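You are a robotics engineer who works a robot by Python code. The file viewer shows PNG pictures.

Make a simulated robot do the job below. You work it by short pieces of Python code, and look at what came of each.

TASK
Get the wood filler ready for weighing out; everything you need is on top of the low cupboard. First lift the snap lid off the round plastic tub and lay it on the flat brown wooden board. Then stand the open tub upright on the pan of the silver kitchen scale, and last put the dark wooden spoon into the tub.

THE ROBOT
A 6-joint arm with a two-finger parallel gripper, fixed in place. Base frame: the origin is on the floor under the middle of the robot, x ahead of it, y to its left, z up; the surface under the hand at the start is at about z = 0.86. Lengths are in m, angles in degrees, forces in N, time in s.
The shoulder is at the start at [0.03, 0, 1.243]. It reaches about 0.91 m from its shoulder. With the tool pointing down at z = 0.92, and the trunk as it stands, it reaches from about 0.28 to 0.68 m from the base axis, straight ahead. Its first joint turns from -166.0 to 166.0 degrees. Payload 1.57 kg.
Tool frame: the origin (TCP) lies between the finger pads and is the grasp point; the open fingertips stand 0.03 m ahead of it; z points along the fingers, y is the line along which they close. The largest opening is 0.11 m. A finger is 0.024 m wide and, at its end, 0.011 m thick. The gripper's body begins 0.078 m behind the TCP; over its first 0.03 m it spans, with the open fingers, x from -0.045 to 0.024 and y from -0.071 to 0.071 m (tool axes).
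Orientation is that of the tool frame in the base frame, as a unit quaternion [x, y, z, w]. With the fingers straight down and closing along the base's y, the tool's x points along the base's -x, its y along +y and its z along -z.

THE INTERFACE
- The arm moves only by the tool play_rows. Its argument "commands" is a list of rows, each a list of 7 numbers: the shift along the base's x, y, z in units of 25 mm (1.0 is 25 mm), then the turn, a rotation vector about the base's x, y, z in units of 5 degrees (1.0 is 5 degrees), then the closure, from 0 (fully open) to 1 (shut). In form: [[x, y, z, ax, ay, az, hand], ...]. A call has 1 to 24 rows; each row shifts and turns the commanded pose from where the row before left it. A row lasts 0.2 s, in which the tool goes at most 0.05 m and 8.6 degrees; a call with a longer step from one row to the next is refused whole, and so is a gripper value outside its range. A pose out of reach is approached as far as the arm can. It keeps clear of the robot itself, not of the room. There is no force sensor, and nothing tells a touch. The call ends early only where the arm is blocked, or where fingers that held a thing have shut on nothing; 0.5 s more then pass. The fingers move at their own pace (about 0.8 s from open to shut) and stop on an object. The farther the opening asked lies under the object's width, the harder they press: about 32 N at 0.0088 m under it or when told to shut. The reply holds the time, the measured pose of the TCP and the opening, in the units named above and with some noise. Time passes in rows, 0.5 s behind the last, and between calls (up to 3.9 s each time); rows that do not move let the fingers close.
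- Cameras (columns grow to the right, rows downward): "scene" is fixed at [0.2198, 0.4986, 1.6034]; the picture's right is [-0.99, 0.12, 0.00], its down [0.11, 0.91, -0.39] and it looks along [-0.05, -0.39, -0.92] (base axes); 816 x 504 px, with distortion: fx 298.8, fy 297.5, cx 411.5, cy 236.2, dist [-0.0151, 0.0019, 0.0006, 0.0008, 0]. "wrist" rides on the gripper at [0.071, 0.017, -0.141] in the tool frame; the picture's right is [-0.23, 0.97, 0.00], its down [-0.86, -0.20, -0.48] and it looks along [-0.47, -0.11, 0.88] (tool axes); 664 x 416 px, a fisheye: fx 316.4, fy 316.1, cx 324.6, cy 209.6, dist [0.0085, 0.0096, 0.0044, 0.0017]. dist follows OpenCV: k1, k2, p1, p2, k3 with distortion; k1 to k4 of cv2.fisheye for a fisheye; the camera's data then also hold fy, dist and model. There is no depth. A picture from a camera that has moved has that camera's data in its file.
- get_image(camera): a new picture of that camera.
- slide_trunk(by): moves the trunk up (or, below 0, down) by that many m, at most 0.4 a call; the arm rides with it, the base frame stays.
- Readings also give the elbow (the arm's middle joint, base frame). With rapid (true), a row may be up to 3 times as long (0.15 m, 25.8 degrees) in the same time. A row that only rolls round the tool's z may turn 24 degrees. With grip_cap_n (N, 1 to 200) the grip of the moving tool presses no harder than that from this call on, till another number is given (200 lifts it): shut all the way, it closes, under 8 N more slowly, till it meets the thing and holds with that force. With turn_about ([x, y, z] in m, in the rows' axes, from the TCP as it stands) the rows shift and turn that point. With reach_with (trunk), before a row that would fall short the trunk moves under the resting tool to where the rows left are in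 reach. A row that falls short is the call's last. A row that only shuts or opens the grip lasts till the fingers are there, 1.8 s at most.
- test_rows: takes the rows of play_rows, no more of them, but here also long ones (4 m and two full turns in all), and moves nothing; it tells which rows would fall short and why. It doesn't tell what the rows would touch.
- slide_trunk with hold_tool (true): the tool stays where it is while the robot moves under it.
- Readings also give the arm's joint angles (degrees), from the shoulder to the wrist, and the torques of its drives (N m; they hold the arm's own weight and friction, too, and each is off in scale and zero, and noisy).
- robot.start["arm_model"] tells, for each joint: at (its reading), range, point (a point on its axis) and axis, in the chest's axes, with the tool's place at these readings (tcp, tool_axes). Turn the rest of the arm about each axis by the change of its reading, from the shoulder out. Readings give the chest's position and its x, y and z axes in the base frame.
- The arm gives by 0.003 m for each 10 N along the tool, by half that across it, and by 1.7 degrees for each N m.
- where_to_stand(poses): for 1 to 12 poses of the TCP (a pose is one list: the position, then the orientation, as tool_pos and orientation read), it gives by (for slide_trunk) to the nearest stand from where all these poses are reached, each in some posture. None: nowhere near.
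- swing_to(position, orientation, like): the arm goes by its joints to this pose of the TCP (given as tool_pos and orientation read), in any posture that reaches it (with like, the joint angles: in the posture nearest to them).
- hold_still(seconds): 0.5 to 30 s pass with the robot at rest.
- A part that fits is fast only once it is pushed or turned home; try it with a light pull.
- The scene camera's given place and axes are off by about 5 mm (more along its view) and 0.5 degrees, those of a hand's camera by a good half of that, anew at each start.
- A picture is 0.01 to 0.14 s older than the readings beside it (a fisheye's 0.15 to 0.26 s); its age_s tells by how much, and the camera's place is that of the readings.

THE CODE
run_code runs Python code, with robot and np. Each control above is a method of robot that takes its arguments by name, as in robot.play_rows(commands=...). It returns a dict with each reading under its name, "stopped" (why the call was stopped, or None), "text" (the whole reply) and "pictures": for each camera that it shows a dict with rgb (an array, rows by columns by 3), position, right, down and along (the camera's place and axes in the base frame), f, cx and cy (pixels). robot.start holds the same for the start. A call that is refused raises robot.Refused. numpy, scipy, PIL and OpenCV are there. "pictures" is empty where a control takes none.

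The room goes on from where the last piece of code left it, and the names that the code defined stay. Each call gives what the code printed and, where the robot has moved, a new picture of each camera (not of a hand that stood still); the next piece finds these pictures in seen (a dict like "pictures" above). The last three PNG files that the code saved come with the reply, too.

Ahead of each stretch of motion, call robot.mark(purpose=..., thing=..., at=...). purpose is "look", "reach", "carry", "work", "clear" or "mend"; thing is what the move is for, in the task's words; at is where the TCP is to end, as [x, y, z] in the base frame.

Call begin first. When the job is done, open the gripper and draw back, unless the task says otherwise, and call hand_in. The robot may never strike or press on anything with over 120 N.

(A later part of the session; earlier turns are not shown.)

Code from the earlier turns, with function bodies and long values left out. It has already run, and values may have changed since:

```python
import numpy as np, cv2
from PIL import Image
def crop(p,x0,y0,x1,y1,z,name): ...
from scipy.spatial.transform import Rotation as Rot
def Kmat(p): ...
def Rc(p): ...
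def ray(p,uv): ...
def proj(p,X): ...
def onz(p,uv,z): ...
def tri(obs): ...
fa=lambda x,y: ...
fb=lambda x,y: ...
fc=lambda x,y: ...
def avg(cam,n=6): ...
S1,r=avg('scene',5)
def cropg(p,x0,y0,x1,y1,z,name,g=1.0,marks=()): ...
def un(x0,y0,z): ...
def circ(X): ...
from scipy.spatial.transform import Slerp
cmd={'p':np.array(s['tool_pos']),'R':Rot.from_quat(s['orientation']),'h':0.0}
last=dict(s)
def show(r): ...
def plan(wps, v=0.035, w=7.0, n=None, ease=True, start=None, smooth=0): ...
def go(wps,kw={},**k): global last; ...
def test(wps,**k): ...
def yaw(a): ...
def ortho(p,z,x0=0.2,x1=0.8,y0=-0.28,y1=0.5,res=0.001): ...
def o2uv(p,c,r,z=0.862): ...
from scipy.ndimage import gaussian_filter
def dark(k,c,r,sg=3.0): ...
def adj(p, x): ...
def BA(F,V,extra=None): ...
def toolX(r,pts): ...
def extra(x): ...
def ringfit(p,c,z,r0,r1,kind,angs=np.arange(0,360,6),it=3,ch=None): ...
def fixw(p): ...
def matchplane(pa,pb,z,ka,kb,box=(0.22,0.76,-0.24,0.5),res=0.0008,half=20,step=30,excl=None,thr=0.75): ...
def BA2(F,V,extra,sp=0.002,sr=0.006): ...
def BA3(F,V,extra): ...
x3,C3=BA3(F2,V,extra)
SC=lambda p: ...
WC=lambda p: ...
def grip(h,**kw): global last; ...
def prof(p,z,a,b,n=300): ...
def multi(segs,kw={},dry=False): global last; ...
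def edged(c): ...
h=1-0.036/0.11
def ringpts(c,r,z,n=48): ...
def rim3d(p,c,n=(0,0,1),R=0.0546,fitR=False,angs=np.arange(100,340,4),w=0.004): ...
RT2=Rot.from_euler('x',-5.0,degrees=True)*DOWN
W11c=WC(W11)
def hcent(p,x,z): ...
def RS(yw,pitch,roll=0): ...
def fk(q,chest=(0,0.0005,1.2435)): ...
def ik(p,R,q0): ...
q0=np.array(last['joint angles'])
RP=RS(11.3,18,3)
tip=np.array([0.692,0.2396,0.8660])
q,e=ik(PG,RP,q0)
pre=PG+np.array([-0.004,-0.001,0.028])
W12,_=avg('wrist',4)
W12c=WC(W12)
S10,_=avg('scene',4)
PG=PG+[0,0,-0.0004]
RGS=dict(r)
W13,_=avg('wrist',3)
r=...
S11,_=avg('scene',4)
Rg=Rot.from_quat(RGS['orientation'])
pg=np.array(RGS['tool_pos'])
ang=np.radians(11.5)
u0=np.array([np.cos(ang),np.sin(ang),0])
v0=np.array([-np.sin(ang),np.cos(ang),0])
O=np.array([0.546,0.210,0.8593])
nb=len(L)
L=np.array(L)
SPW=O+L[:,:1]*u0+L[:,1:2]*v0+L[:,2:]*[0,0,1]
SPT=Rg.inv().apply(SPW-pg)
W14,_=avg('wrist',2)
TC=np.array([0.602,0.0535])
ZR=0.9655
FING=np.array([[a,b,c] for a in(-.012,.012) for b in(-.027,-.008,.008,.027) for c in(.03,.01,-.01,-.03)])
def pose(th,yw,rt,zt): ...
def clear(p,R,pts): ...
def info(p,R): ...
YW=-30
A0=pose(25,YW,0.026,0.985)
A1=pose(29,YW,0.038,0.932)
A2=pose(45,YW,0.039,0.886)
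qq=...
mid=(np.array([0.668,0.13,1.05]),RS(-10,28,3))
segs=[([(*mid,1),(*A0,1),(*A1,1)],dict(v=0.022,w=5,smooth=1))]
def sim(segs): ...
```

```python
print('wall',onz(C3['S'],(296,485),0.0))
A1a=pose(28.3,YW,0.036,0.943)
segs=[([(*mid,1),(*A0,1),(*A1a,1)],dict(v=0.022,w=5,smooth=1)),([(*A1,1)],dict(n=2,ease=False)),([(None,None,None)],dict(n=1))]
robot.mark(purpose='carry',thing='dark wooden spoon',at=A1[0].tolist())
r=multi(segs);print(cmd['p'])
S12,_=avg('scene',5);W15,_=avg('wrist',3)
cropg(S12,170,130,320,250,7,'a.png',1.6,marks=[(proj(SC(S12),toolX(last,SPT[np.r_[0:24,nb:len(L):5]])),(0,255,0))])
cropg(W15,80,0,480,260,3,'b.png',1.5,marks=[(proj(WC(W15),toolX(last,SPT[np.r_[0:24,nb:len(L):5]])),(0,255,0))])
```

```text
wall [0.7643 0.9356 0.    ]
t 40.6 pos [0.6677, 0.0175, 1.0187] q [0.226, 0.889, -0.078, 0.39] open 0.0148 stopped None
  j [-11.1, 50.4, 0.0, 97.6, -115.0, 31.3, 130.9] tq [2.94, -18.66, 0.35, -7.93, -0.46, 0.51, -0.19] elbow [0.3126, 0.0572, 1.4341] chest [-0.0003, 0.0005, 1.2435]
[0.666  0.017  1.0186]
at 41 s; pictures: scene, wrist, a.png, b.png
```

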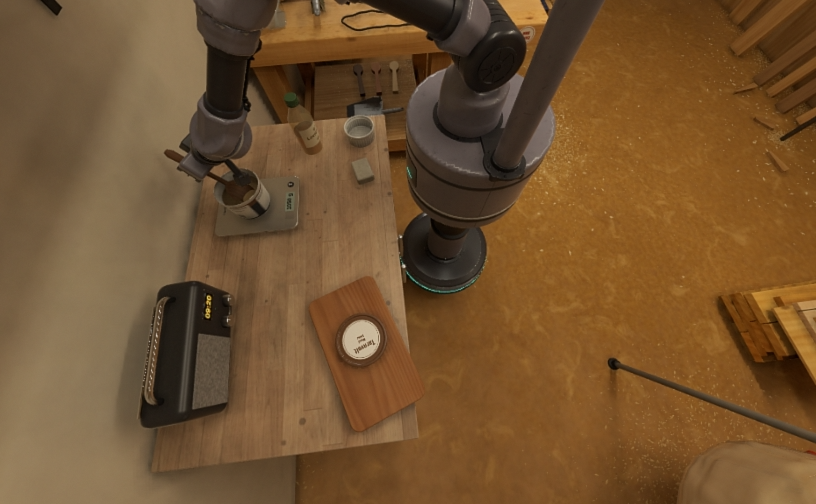

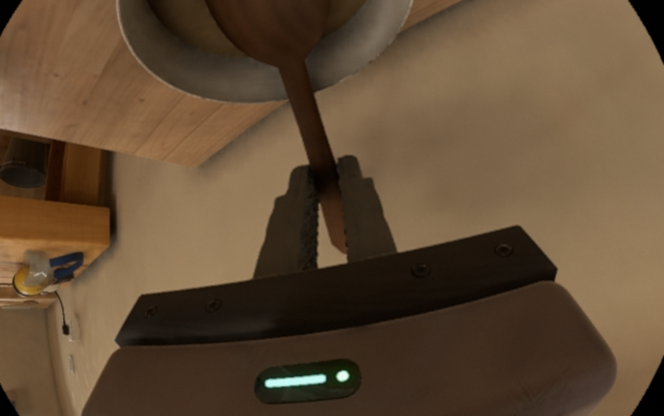

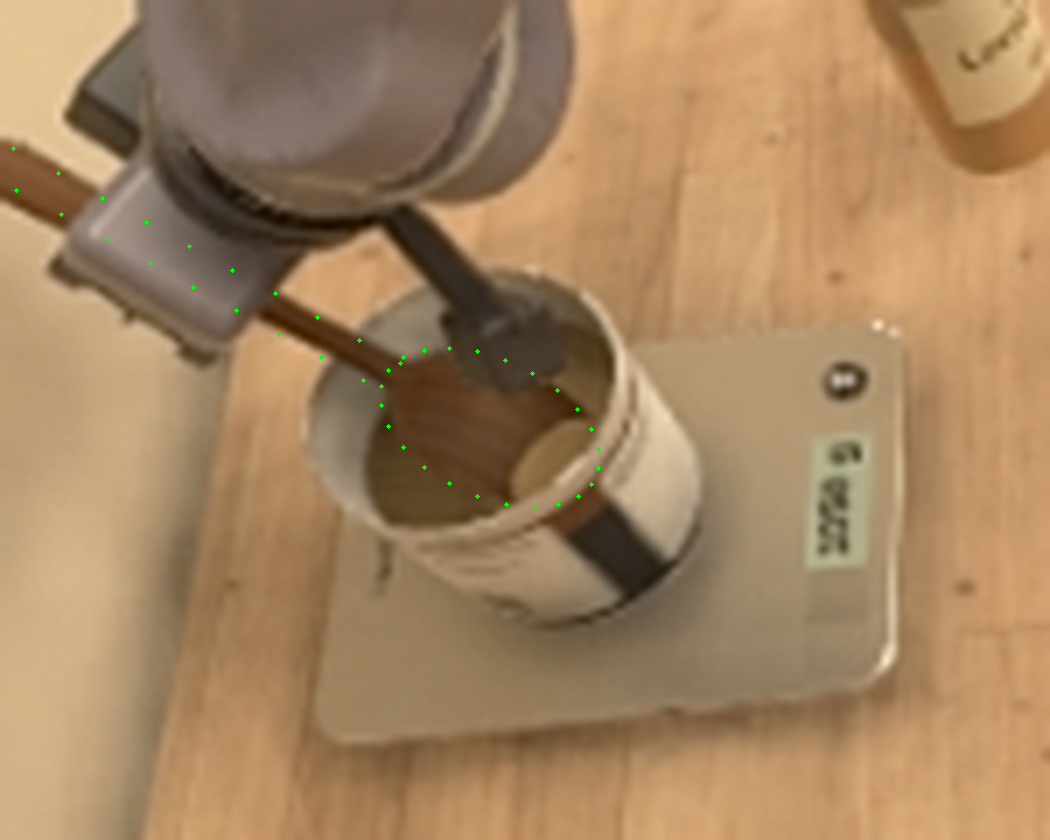

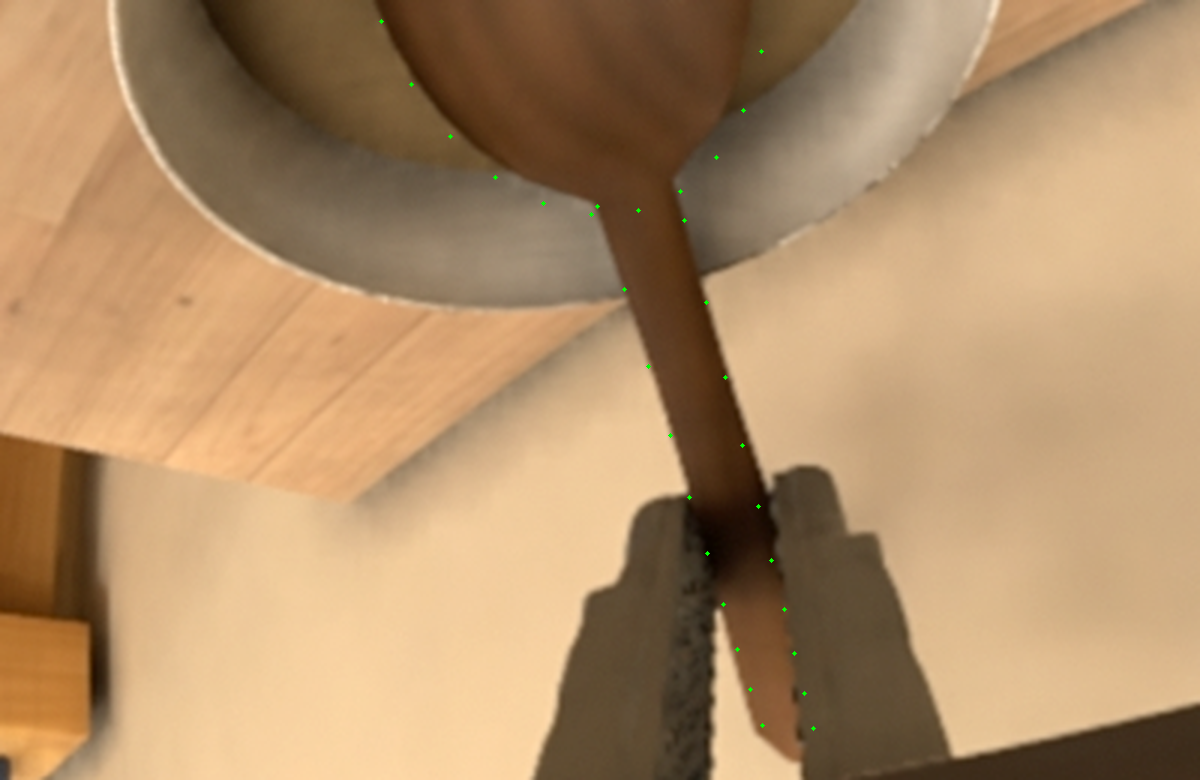

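```python
def fitpose(rt,zt,cl):
    for th in np.arange(28,55,0.1):
        A=pose(th,YW,rt,zt);X=A[0]+A[1].apply(SPT[nb:]);rr=np.hypot(*(X[:,:2]-TC).T);i=np.argmin(abs(rr-0.051))
        if X[i,2]>ZR and clear(*A,SPT[nb:])[0]>=cl: return th,A
W=[]
for rt,zt,cl in((0.0395,0.915,0.005),(0.0405,0.898,0.0035),(0.041,0.8855,0.0018)):
    th,A=fitpose(rt,zt,cl);print(th,A[0],info(*A));W.append((*A,1))
segs=[(W,dict(n=8)),([(None,None,None)],dict(n=1))]
sim(segs);multi(segs,dry=True)
robot.mark(purpose='carry',thing='dark wooden spoon',at=W[-1][0].tolist())
r=multi(segs);print(cmd['p'],info(np.array(r['tool_pos']),Rot.from_quat(r['orientation'])))
S12,_=avg('scene',5);W15,_=avg('wrist',3)
cropg(S12,170,130,320,250,7,'a.png',1.6)
cropg(W15,80,0,480,260,3,'b.png',1.5,marks=[(proj(WC(W15),toolX(last,SPT[np.r_[0:24,nb:len(L):5]])),(0,255,0))])
```

```text
36.100000000000115 [0.6547 0.0236 1.0147] ('bowl', array([0.0073, 0.9134]), 'handle', np.float64(0.005), 'fing', np.float64(0.0318), 'xmax', np.float64(0.73), 'cam', array([0.524, 0.11 , 1.04 ]))
42.1000000000002 [0.6443 0.0295 1.0077] ('bowl', array([0.0049, 0.8972]), 'handle', np.float64(0.0035), 'fing', np.float64(0.0217), 'xmax', np.float64(0.718), 'cam', array([0.512, 0.117, 1.017]))
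45.60000000000025 [0.6379 0.0332 1.0004] ('bowl', array([0.0034, 0.8852]), 'handle', np.float64(0.0019), 'fing', np.float64(0.0134), 'xmax', np.float64(0.71), 'cam', array([0.505, 0.121, 1.   ]))
[0.664 0.018 1.018] bowl [0.0096 0.9269] handle 0.0063 fing 0.039 xmax 0.741 cam [0.537 0.103 1.06 ] [-119.   33.  134.]
[0.661 0.02  1.017] bowl [0.0087 0.9222] handle 0.0058 fing 0.0365 xmax 0.738 cam [0.532 0.105 1.053] [-124.   37.  138.]
[0.657 0.022 1.015] bowl [0.0077 0.9164] handle 0.0052 fing 0.0334 xmax 0.733 cam [0.527 0.108 1.045] [-129.   41.  142.]
[0.653 0.025 1.013] bowl [0.0067 0.91  ] handle 0.0045 fing 0.0297 xmax 0.728 cam [0.522 0.112 1.036] [-134.   46.  145.]
[0.648 0.027 1.01 ] bowl [0.0056 0.903 ] handle 0.0038 fing 0.0254 xmax 0.722 cam [0.516 0.115 1.025] [-138.   50.  147.]
[0.644 0.03  1.007] bowl [0.0047 0.8959] handle 0.0031 fing 0.0208 xmax 0.717 cam [0.511 0.117 1.015] [-141.   55.  149.]
[0.64  0.032 1.003] bowl [0.0038 0.8887] handle 0.0024 fing 0.0159 xmax 0.712 cam [0.507 0.12  1.005] [-143.   59.  150.]
[0.638 0.033 1.   ] bowl [0.0034 0.8852] handle 0.0019 fing 0.0134 xmax 0.71 cam [0.505 0.121 1.   ] [-144.   61.  150.]
[0.638 0.033 1.   ] bowl [0.0034 0.8852] handle 0.0019 fing 0.0134 xmax 0.71 cam [0.505 0.121 1.   ] [-144.   61.  150.]
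9 every row is in reach
t 42.5 pos [0.638, 0.0326, 0.9994] q [0.206, 0.824, -0.114, 0.515] open 0.0147 stopped None
  j [-17.5, 56.9, 0.0, 106.4, -144.6, 61.2, 150.4] tq [2.95, -16.81, 0.45, -6.09, -0.43, 0.7, -0.21] elbow [0.3259, 0.0905, 1.399] chest [-0.0004, 0.0005, 1.2435]
[0.6379 0.0332 1.0004] ('bowl', array([0.0038, 0.8842]), 'handle', np.float64(0.0014), 'fing', np.float64(0.013), 'xmax', np.float64(0.71), 'cam', array([0.505, 0.12 , 0.999]))
at 43 s; pictures: scene, wrist, a.png, b.png
```

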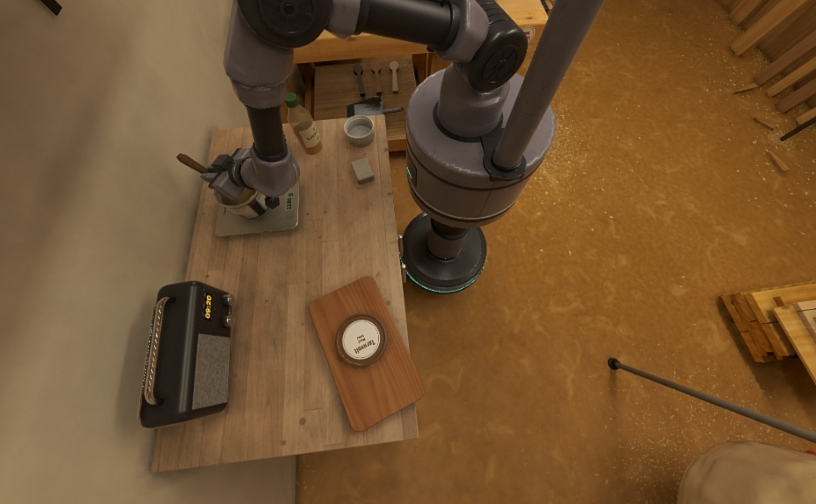

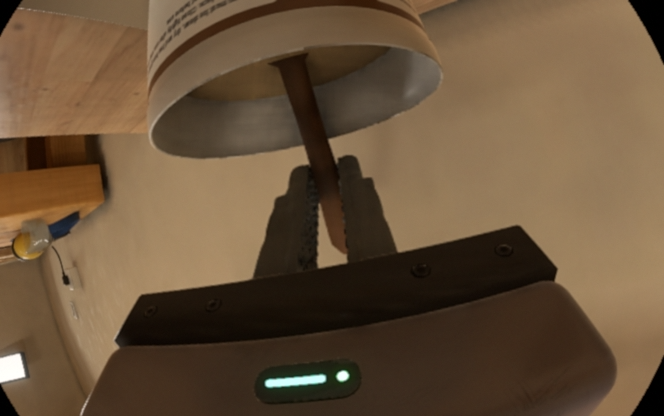

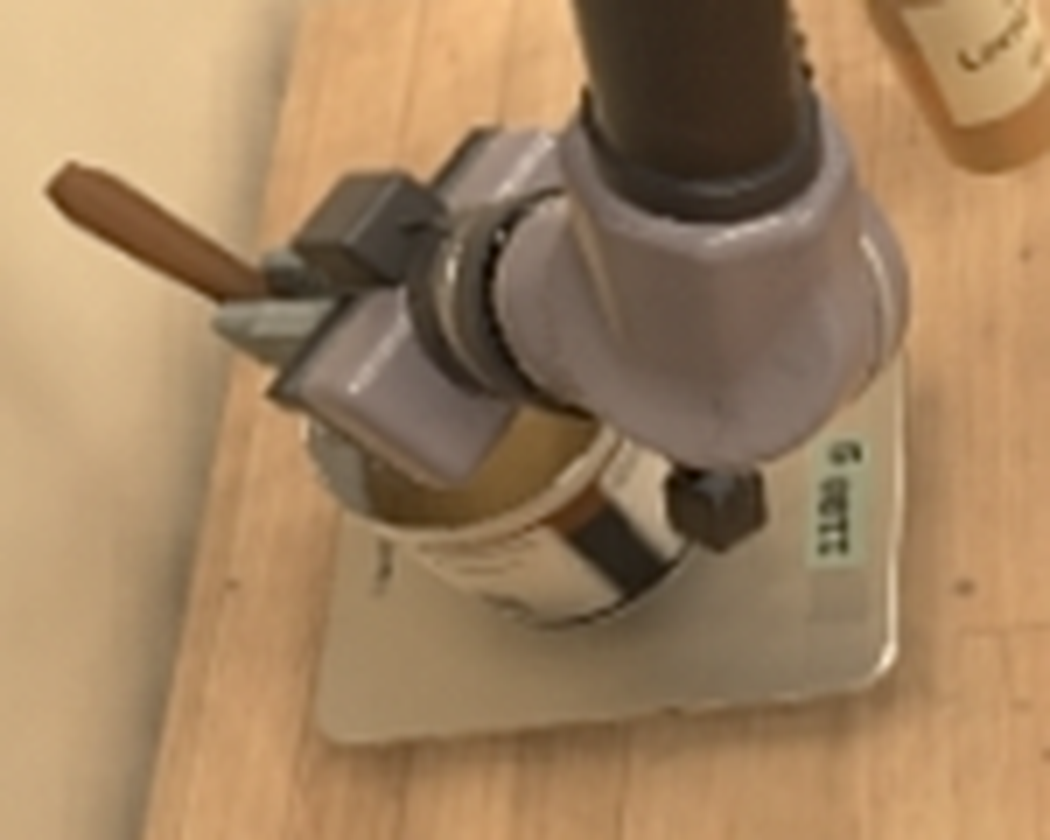

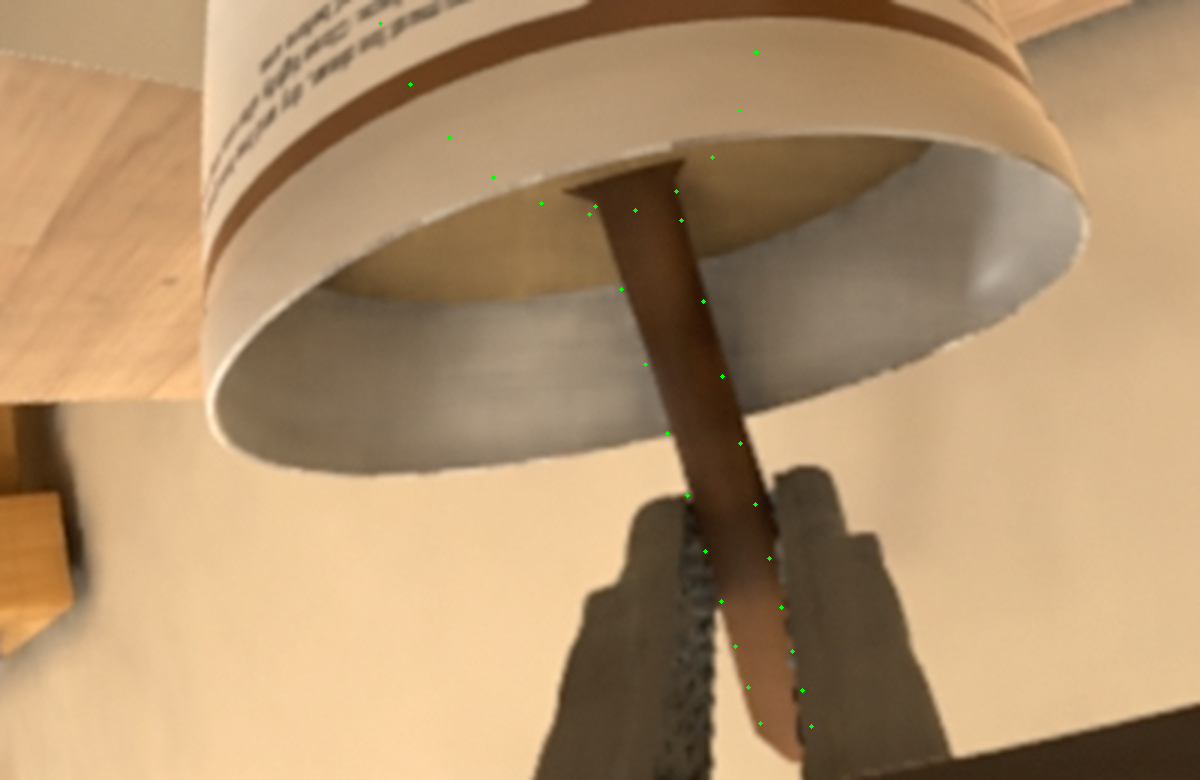

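```python
zb=-cmd['R'].apply([0,0,1]);p0=cmd['p'].copy()
p1=p0+0.03*zb+[0,0,0.008];p2=p0+0.11*zb+[0,0,0.085]
segs=[([(None,None,0.6)],dict(n=1)),([(p1,None,0.5),(p2,RS(YW,52,3),0.0)],dict(v=0.026,smooth=1))]
multi(segs,dry=True)
robot.mark(purpose='clear',thing='dark wooden spoon',at=p2.tolist())
r=multi(segs)
S13,_=avg('scene',5);W16,_=avg('wrist',3)
cropg(S13,160,130,320,250,7,'a.png',1.6)
d=np.abs(S13['rgb'].astype(float)-S1['rgb']).mean(2)
Image.fromarray(np.clip(d*5,0,255).astype(np.uint8)).crop((120,80,440,480)).resize((800,1000)).save('b.png')
```

```text
10 every row is in reach
t 45.3 pos [0.5498, 0.0776, 1.1327] q [0.219, 0.872, -0.088, 0.429] open 0.1098 stopped None
  j [-24.8, 26.6, 0.0, 122.0, -111.6, 44.3, 130.4] tq [2.84, -12.53, 0.76, -7.57, -0.72, 0.52, -0.12] elbow [0.1994, 0.0762, 1.5317] chest [-0.0003, 0.0005, 1.2435]
at 45 s; pictures: scene, wrist, a.png, b.png
```

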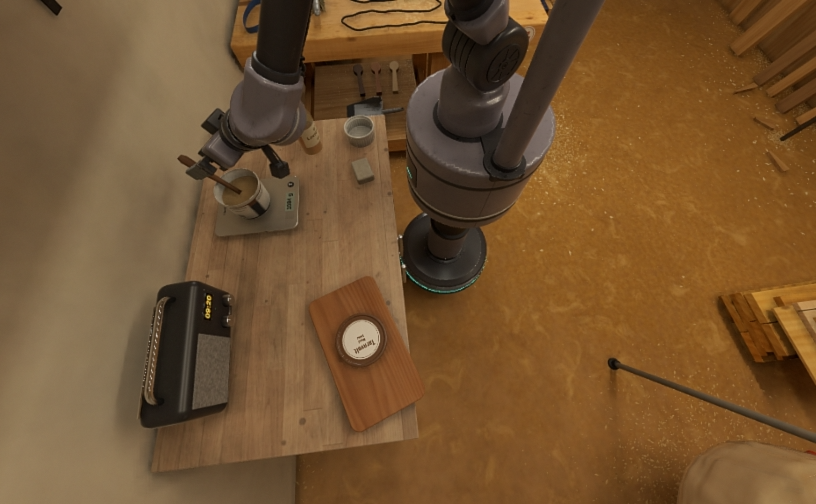

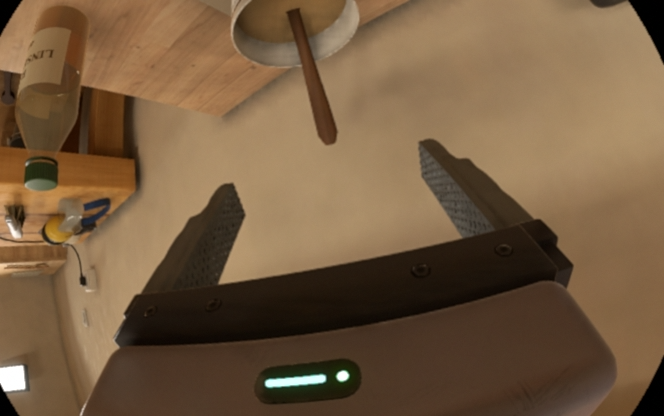

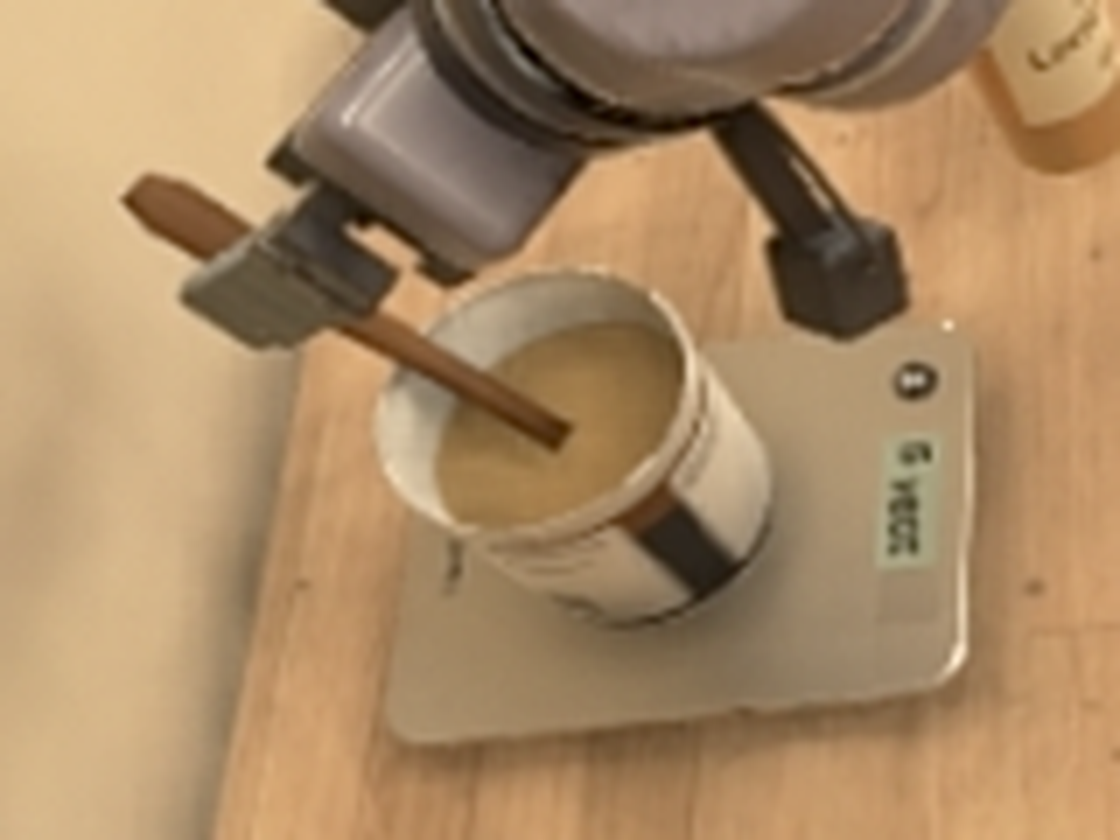

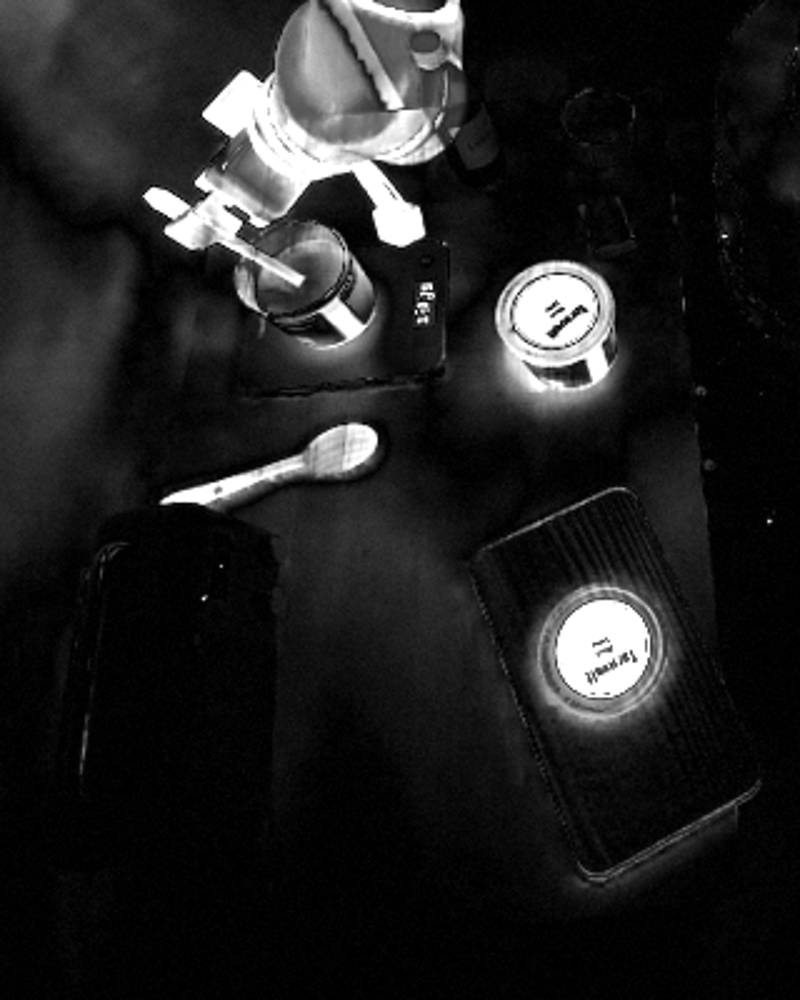

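```python
r=robot.hold_still(seconds=1.0)
S14,_=avg('scene',5);Sc=SC(S14)
print('spoon/tub change',np.abs(S14['rgb'][150:225,175:275].astype(float)-S13['rgb'][150:225,175:275]).mean())
print('lid',ringfit(Sc,[0.323,0.438],0.889,0.037,0.049,'fall'));print(edged(ringfit(Sc,[0.323,0.438],0.889,0.037,0.049,'fall')[0]))
for p in(C3['S'],Sc):
    X,I=prof(p,0.878,[0.37,0.295],[0.37,0.33],200);print(X[np.gradient(gaussian_filter(I[:,2],8)).argmin(),1])
cropg(S14,160,130,440,440,3,'a.png',1.5)
```

```text
spoon/tub change 1.0050666666666668
lid (array([0.3225, 0.4409]), np.float64(0.04243230097809024), np.float64(0.0002319716375964468), 60)
[0.1337 0.0814 0.162  0.0828]
0.31206030150753766
0.31540201005025126
at 46 s; pictures: scene, wrist, a.png
```

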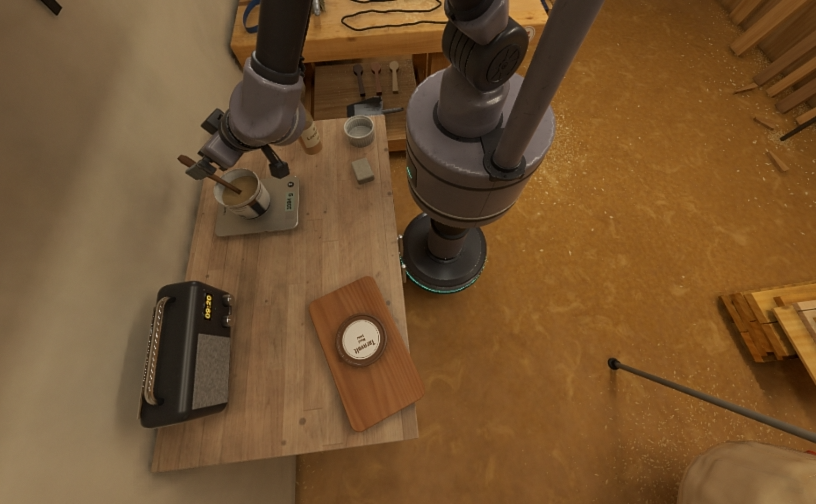

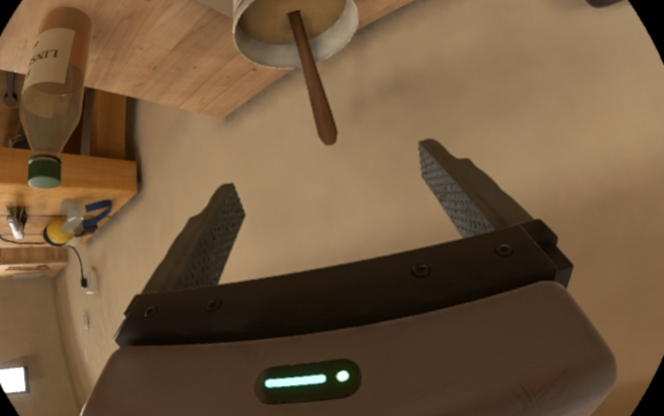

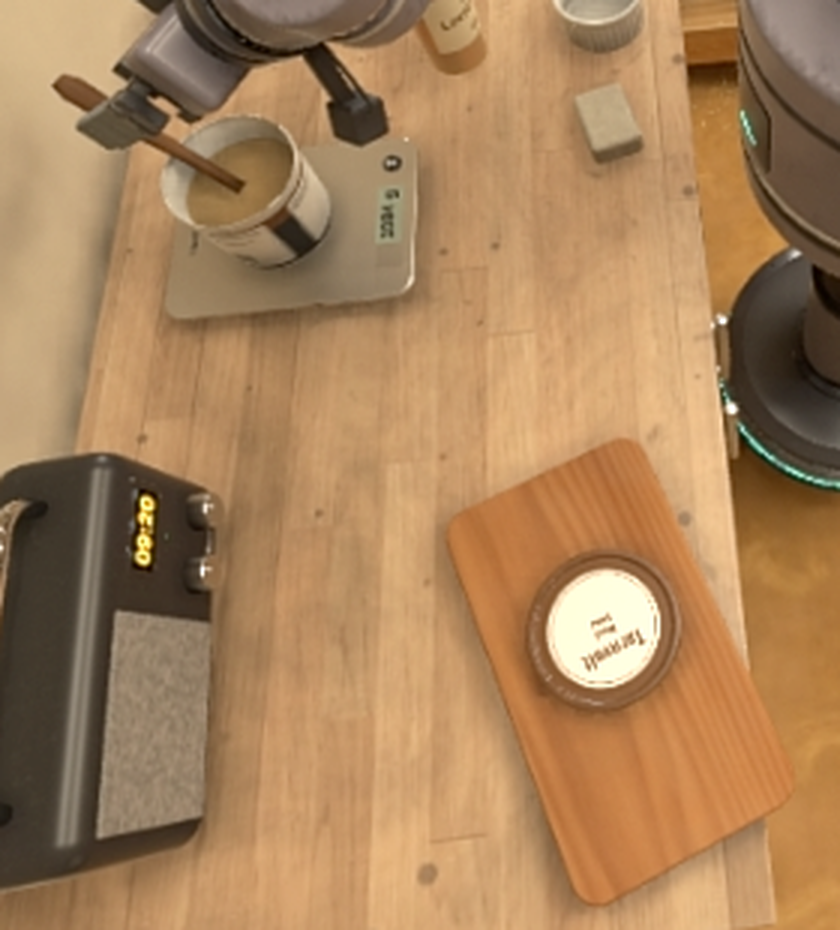

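Request:
hand_in()

```text
Handed in.
```

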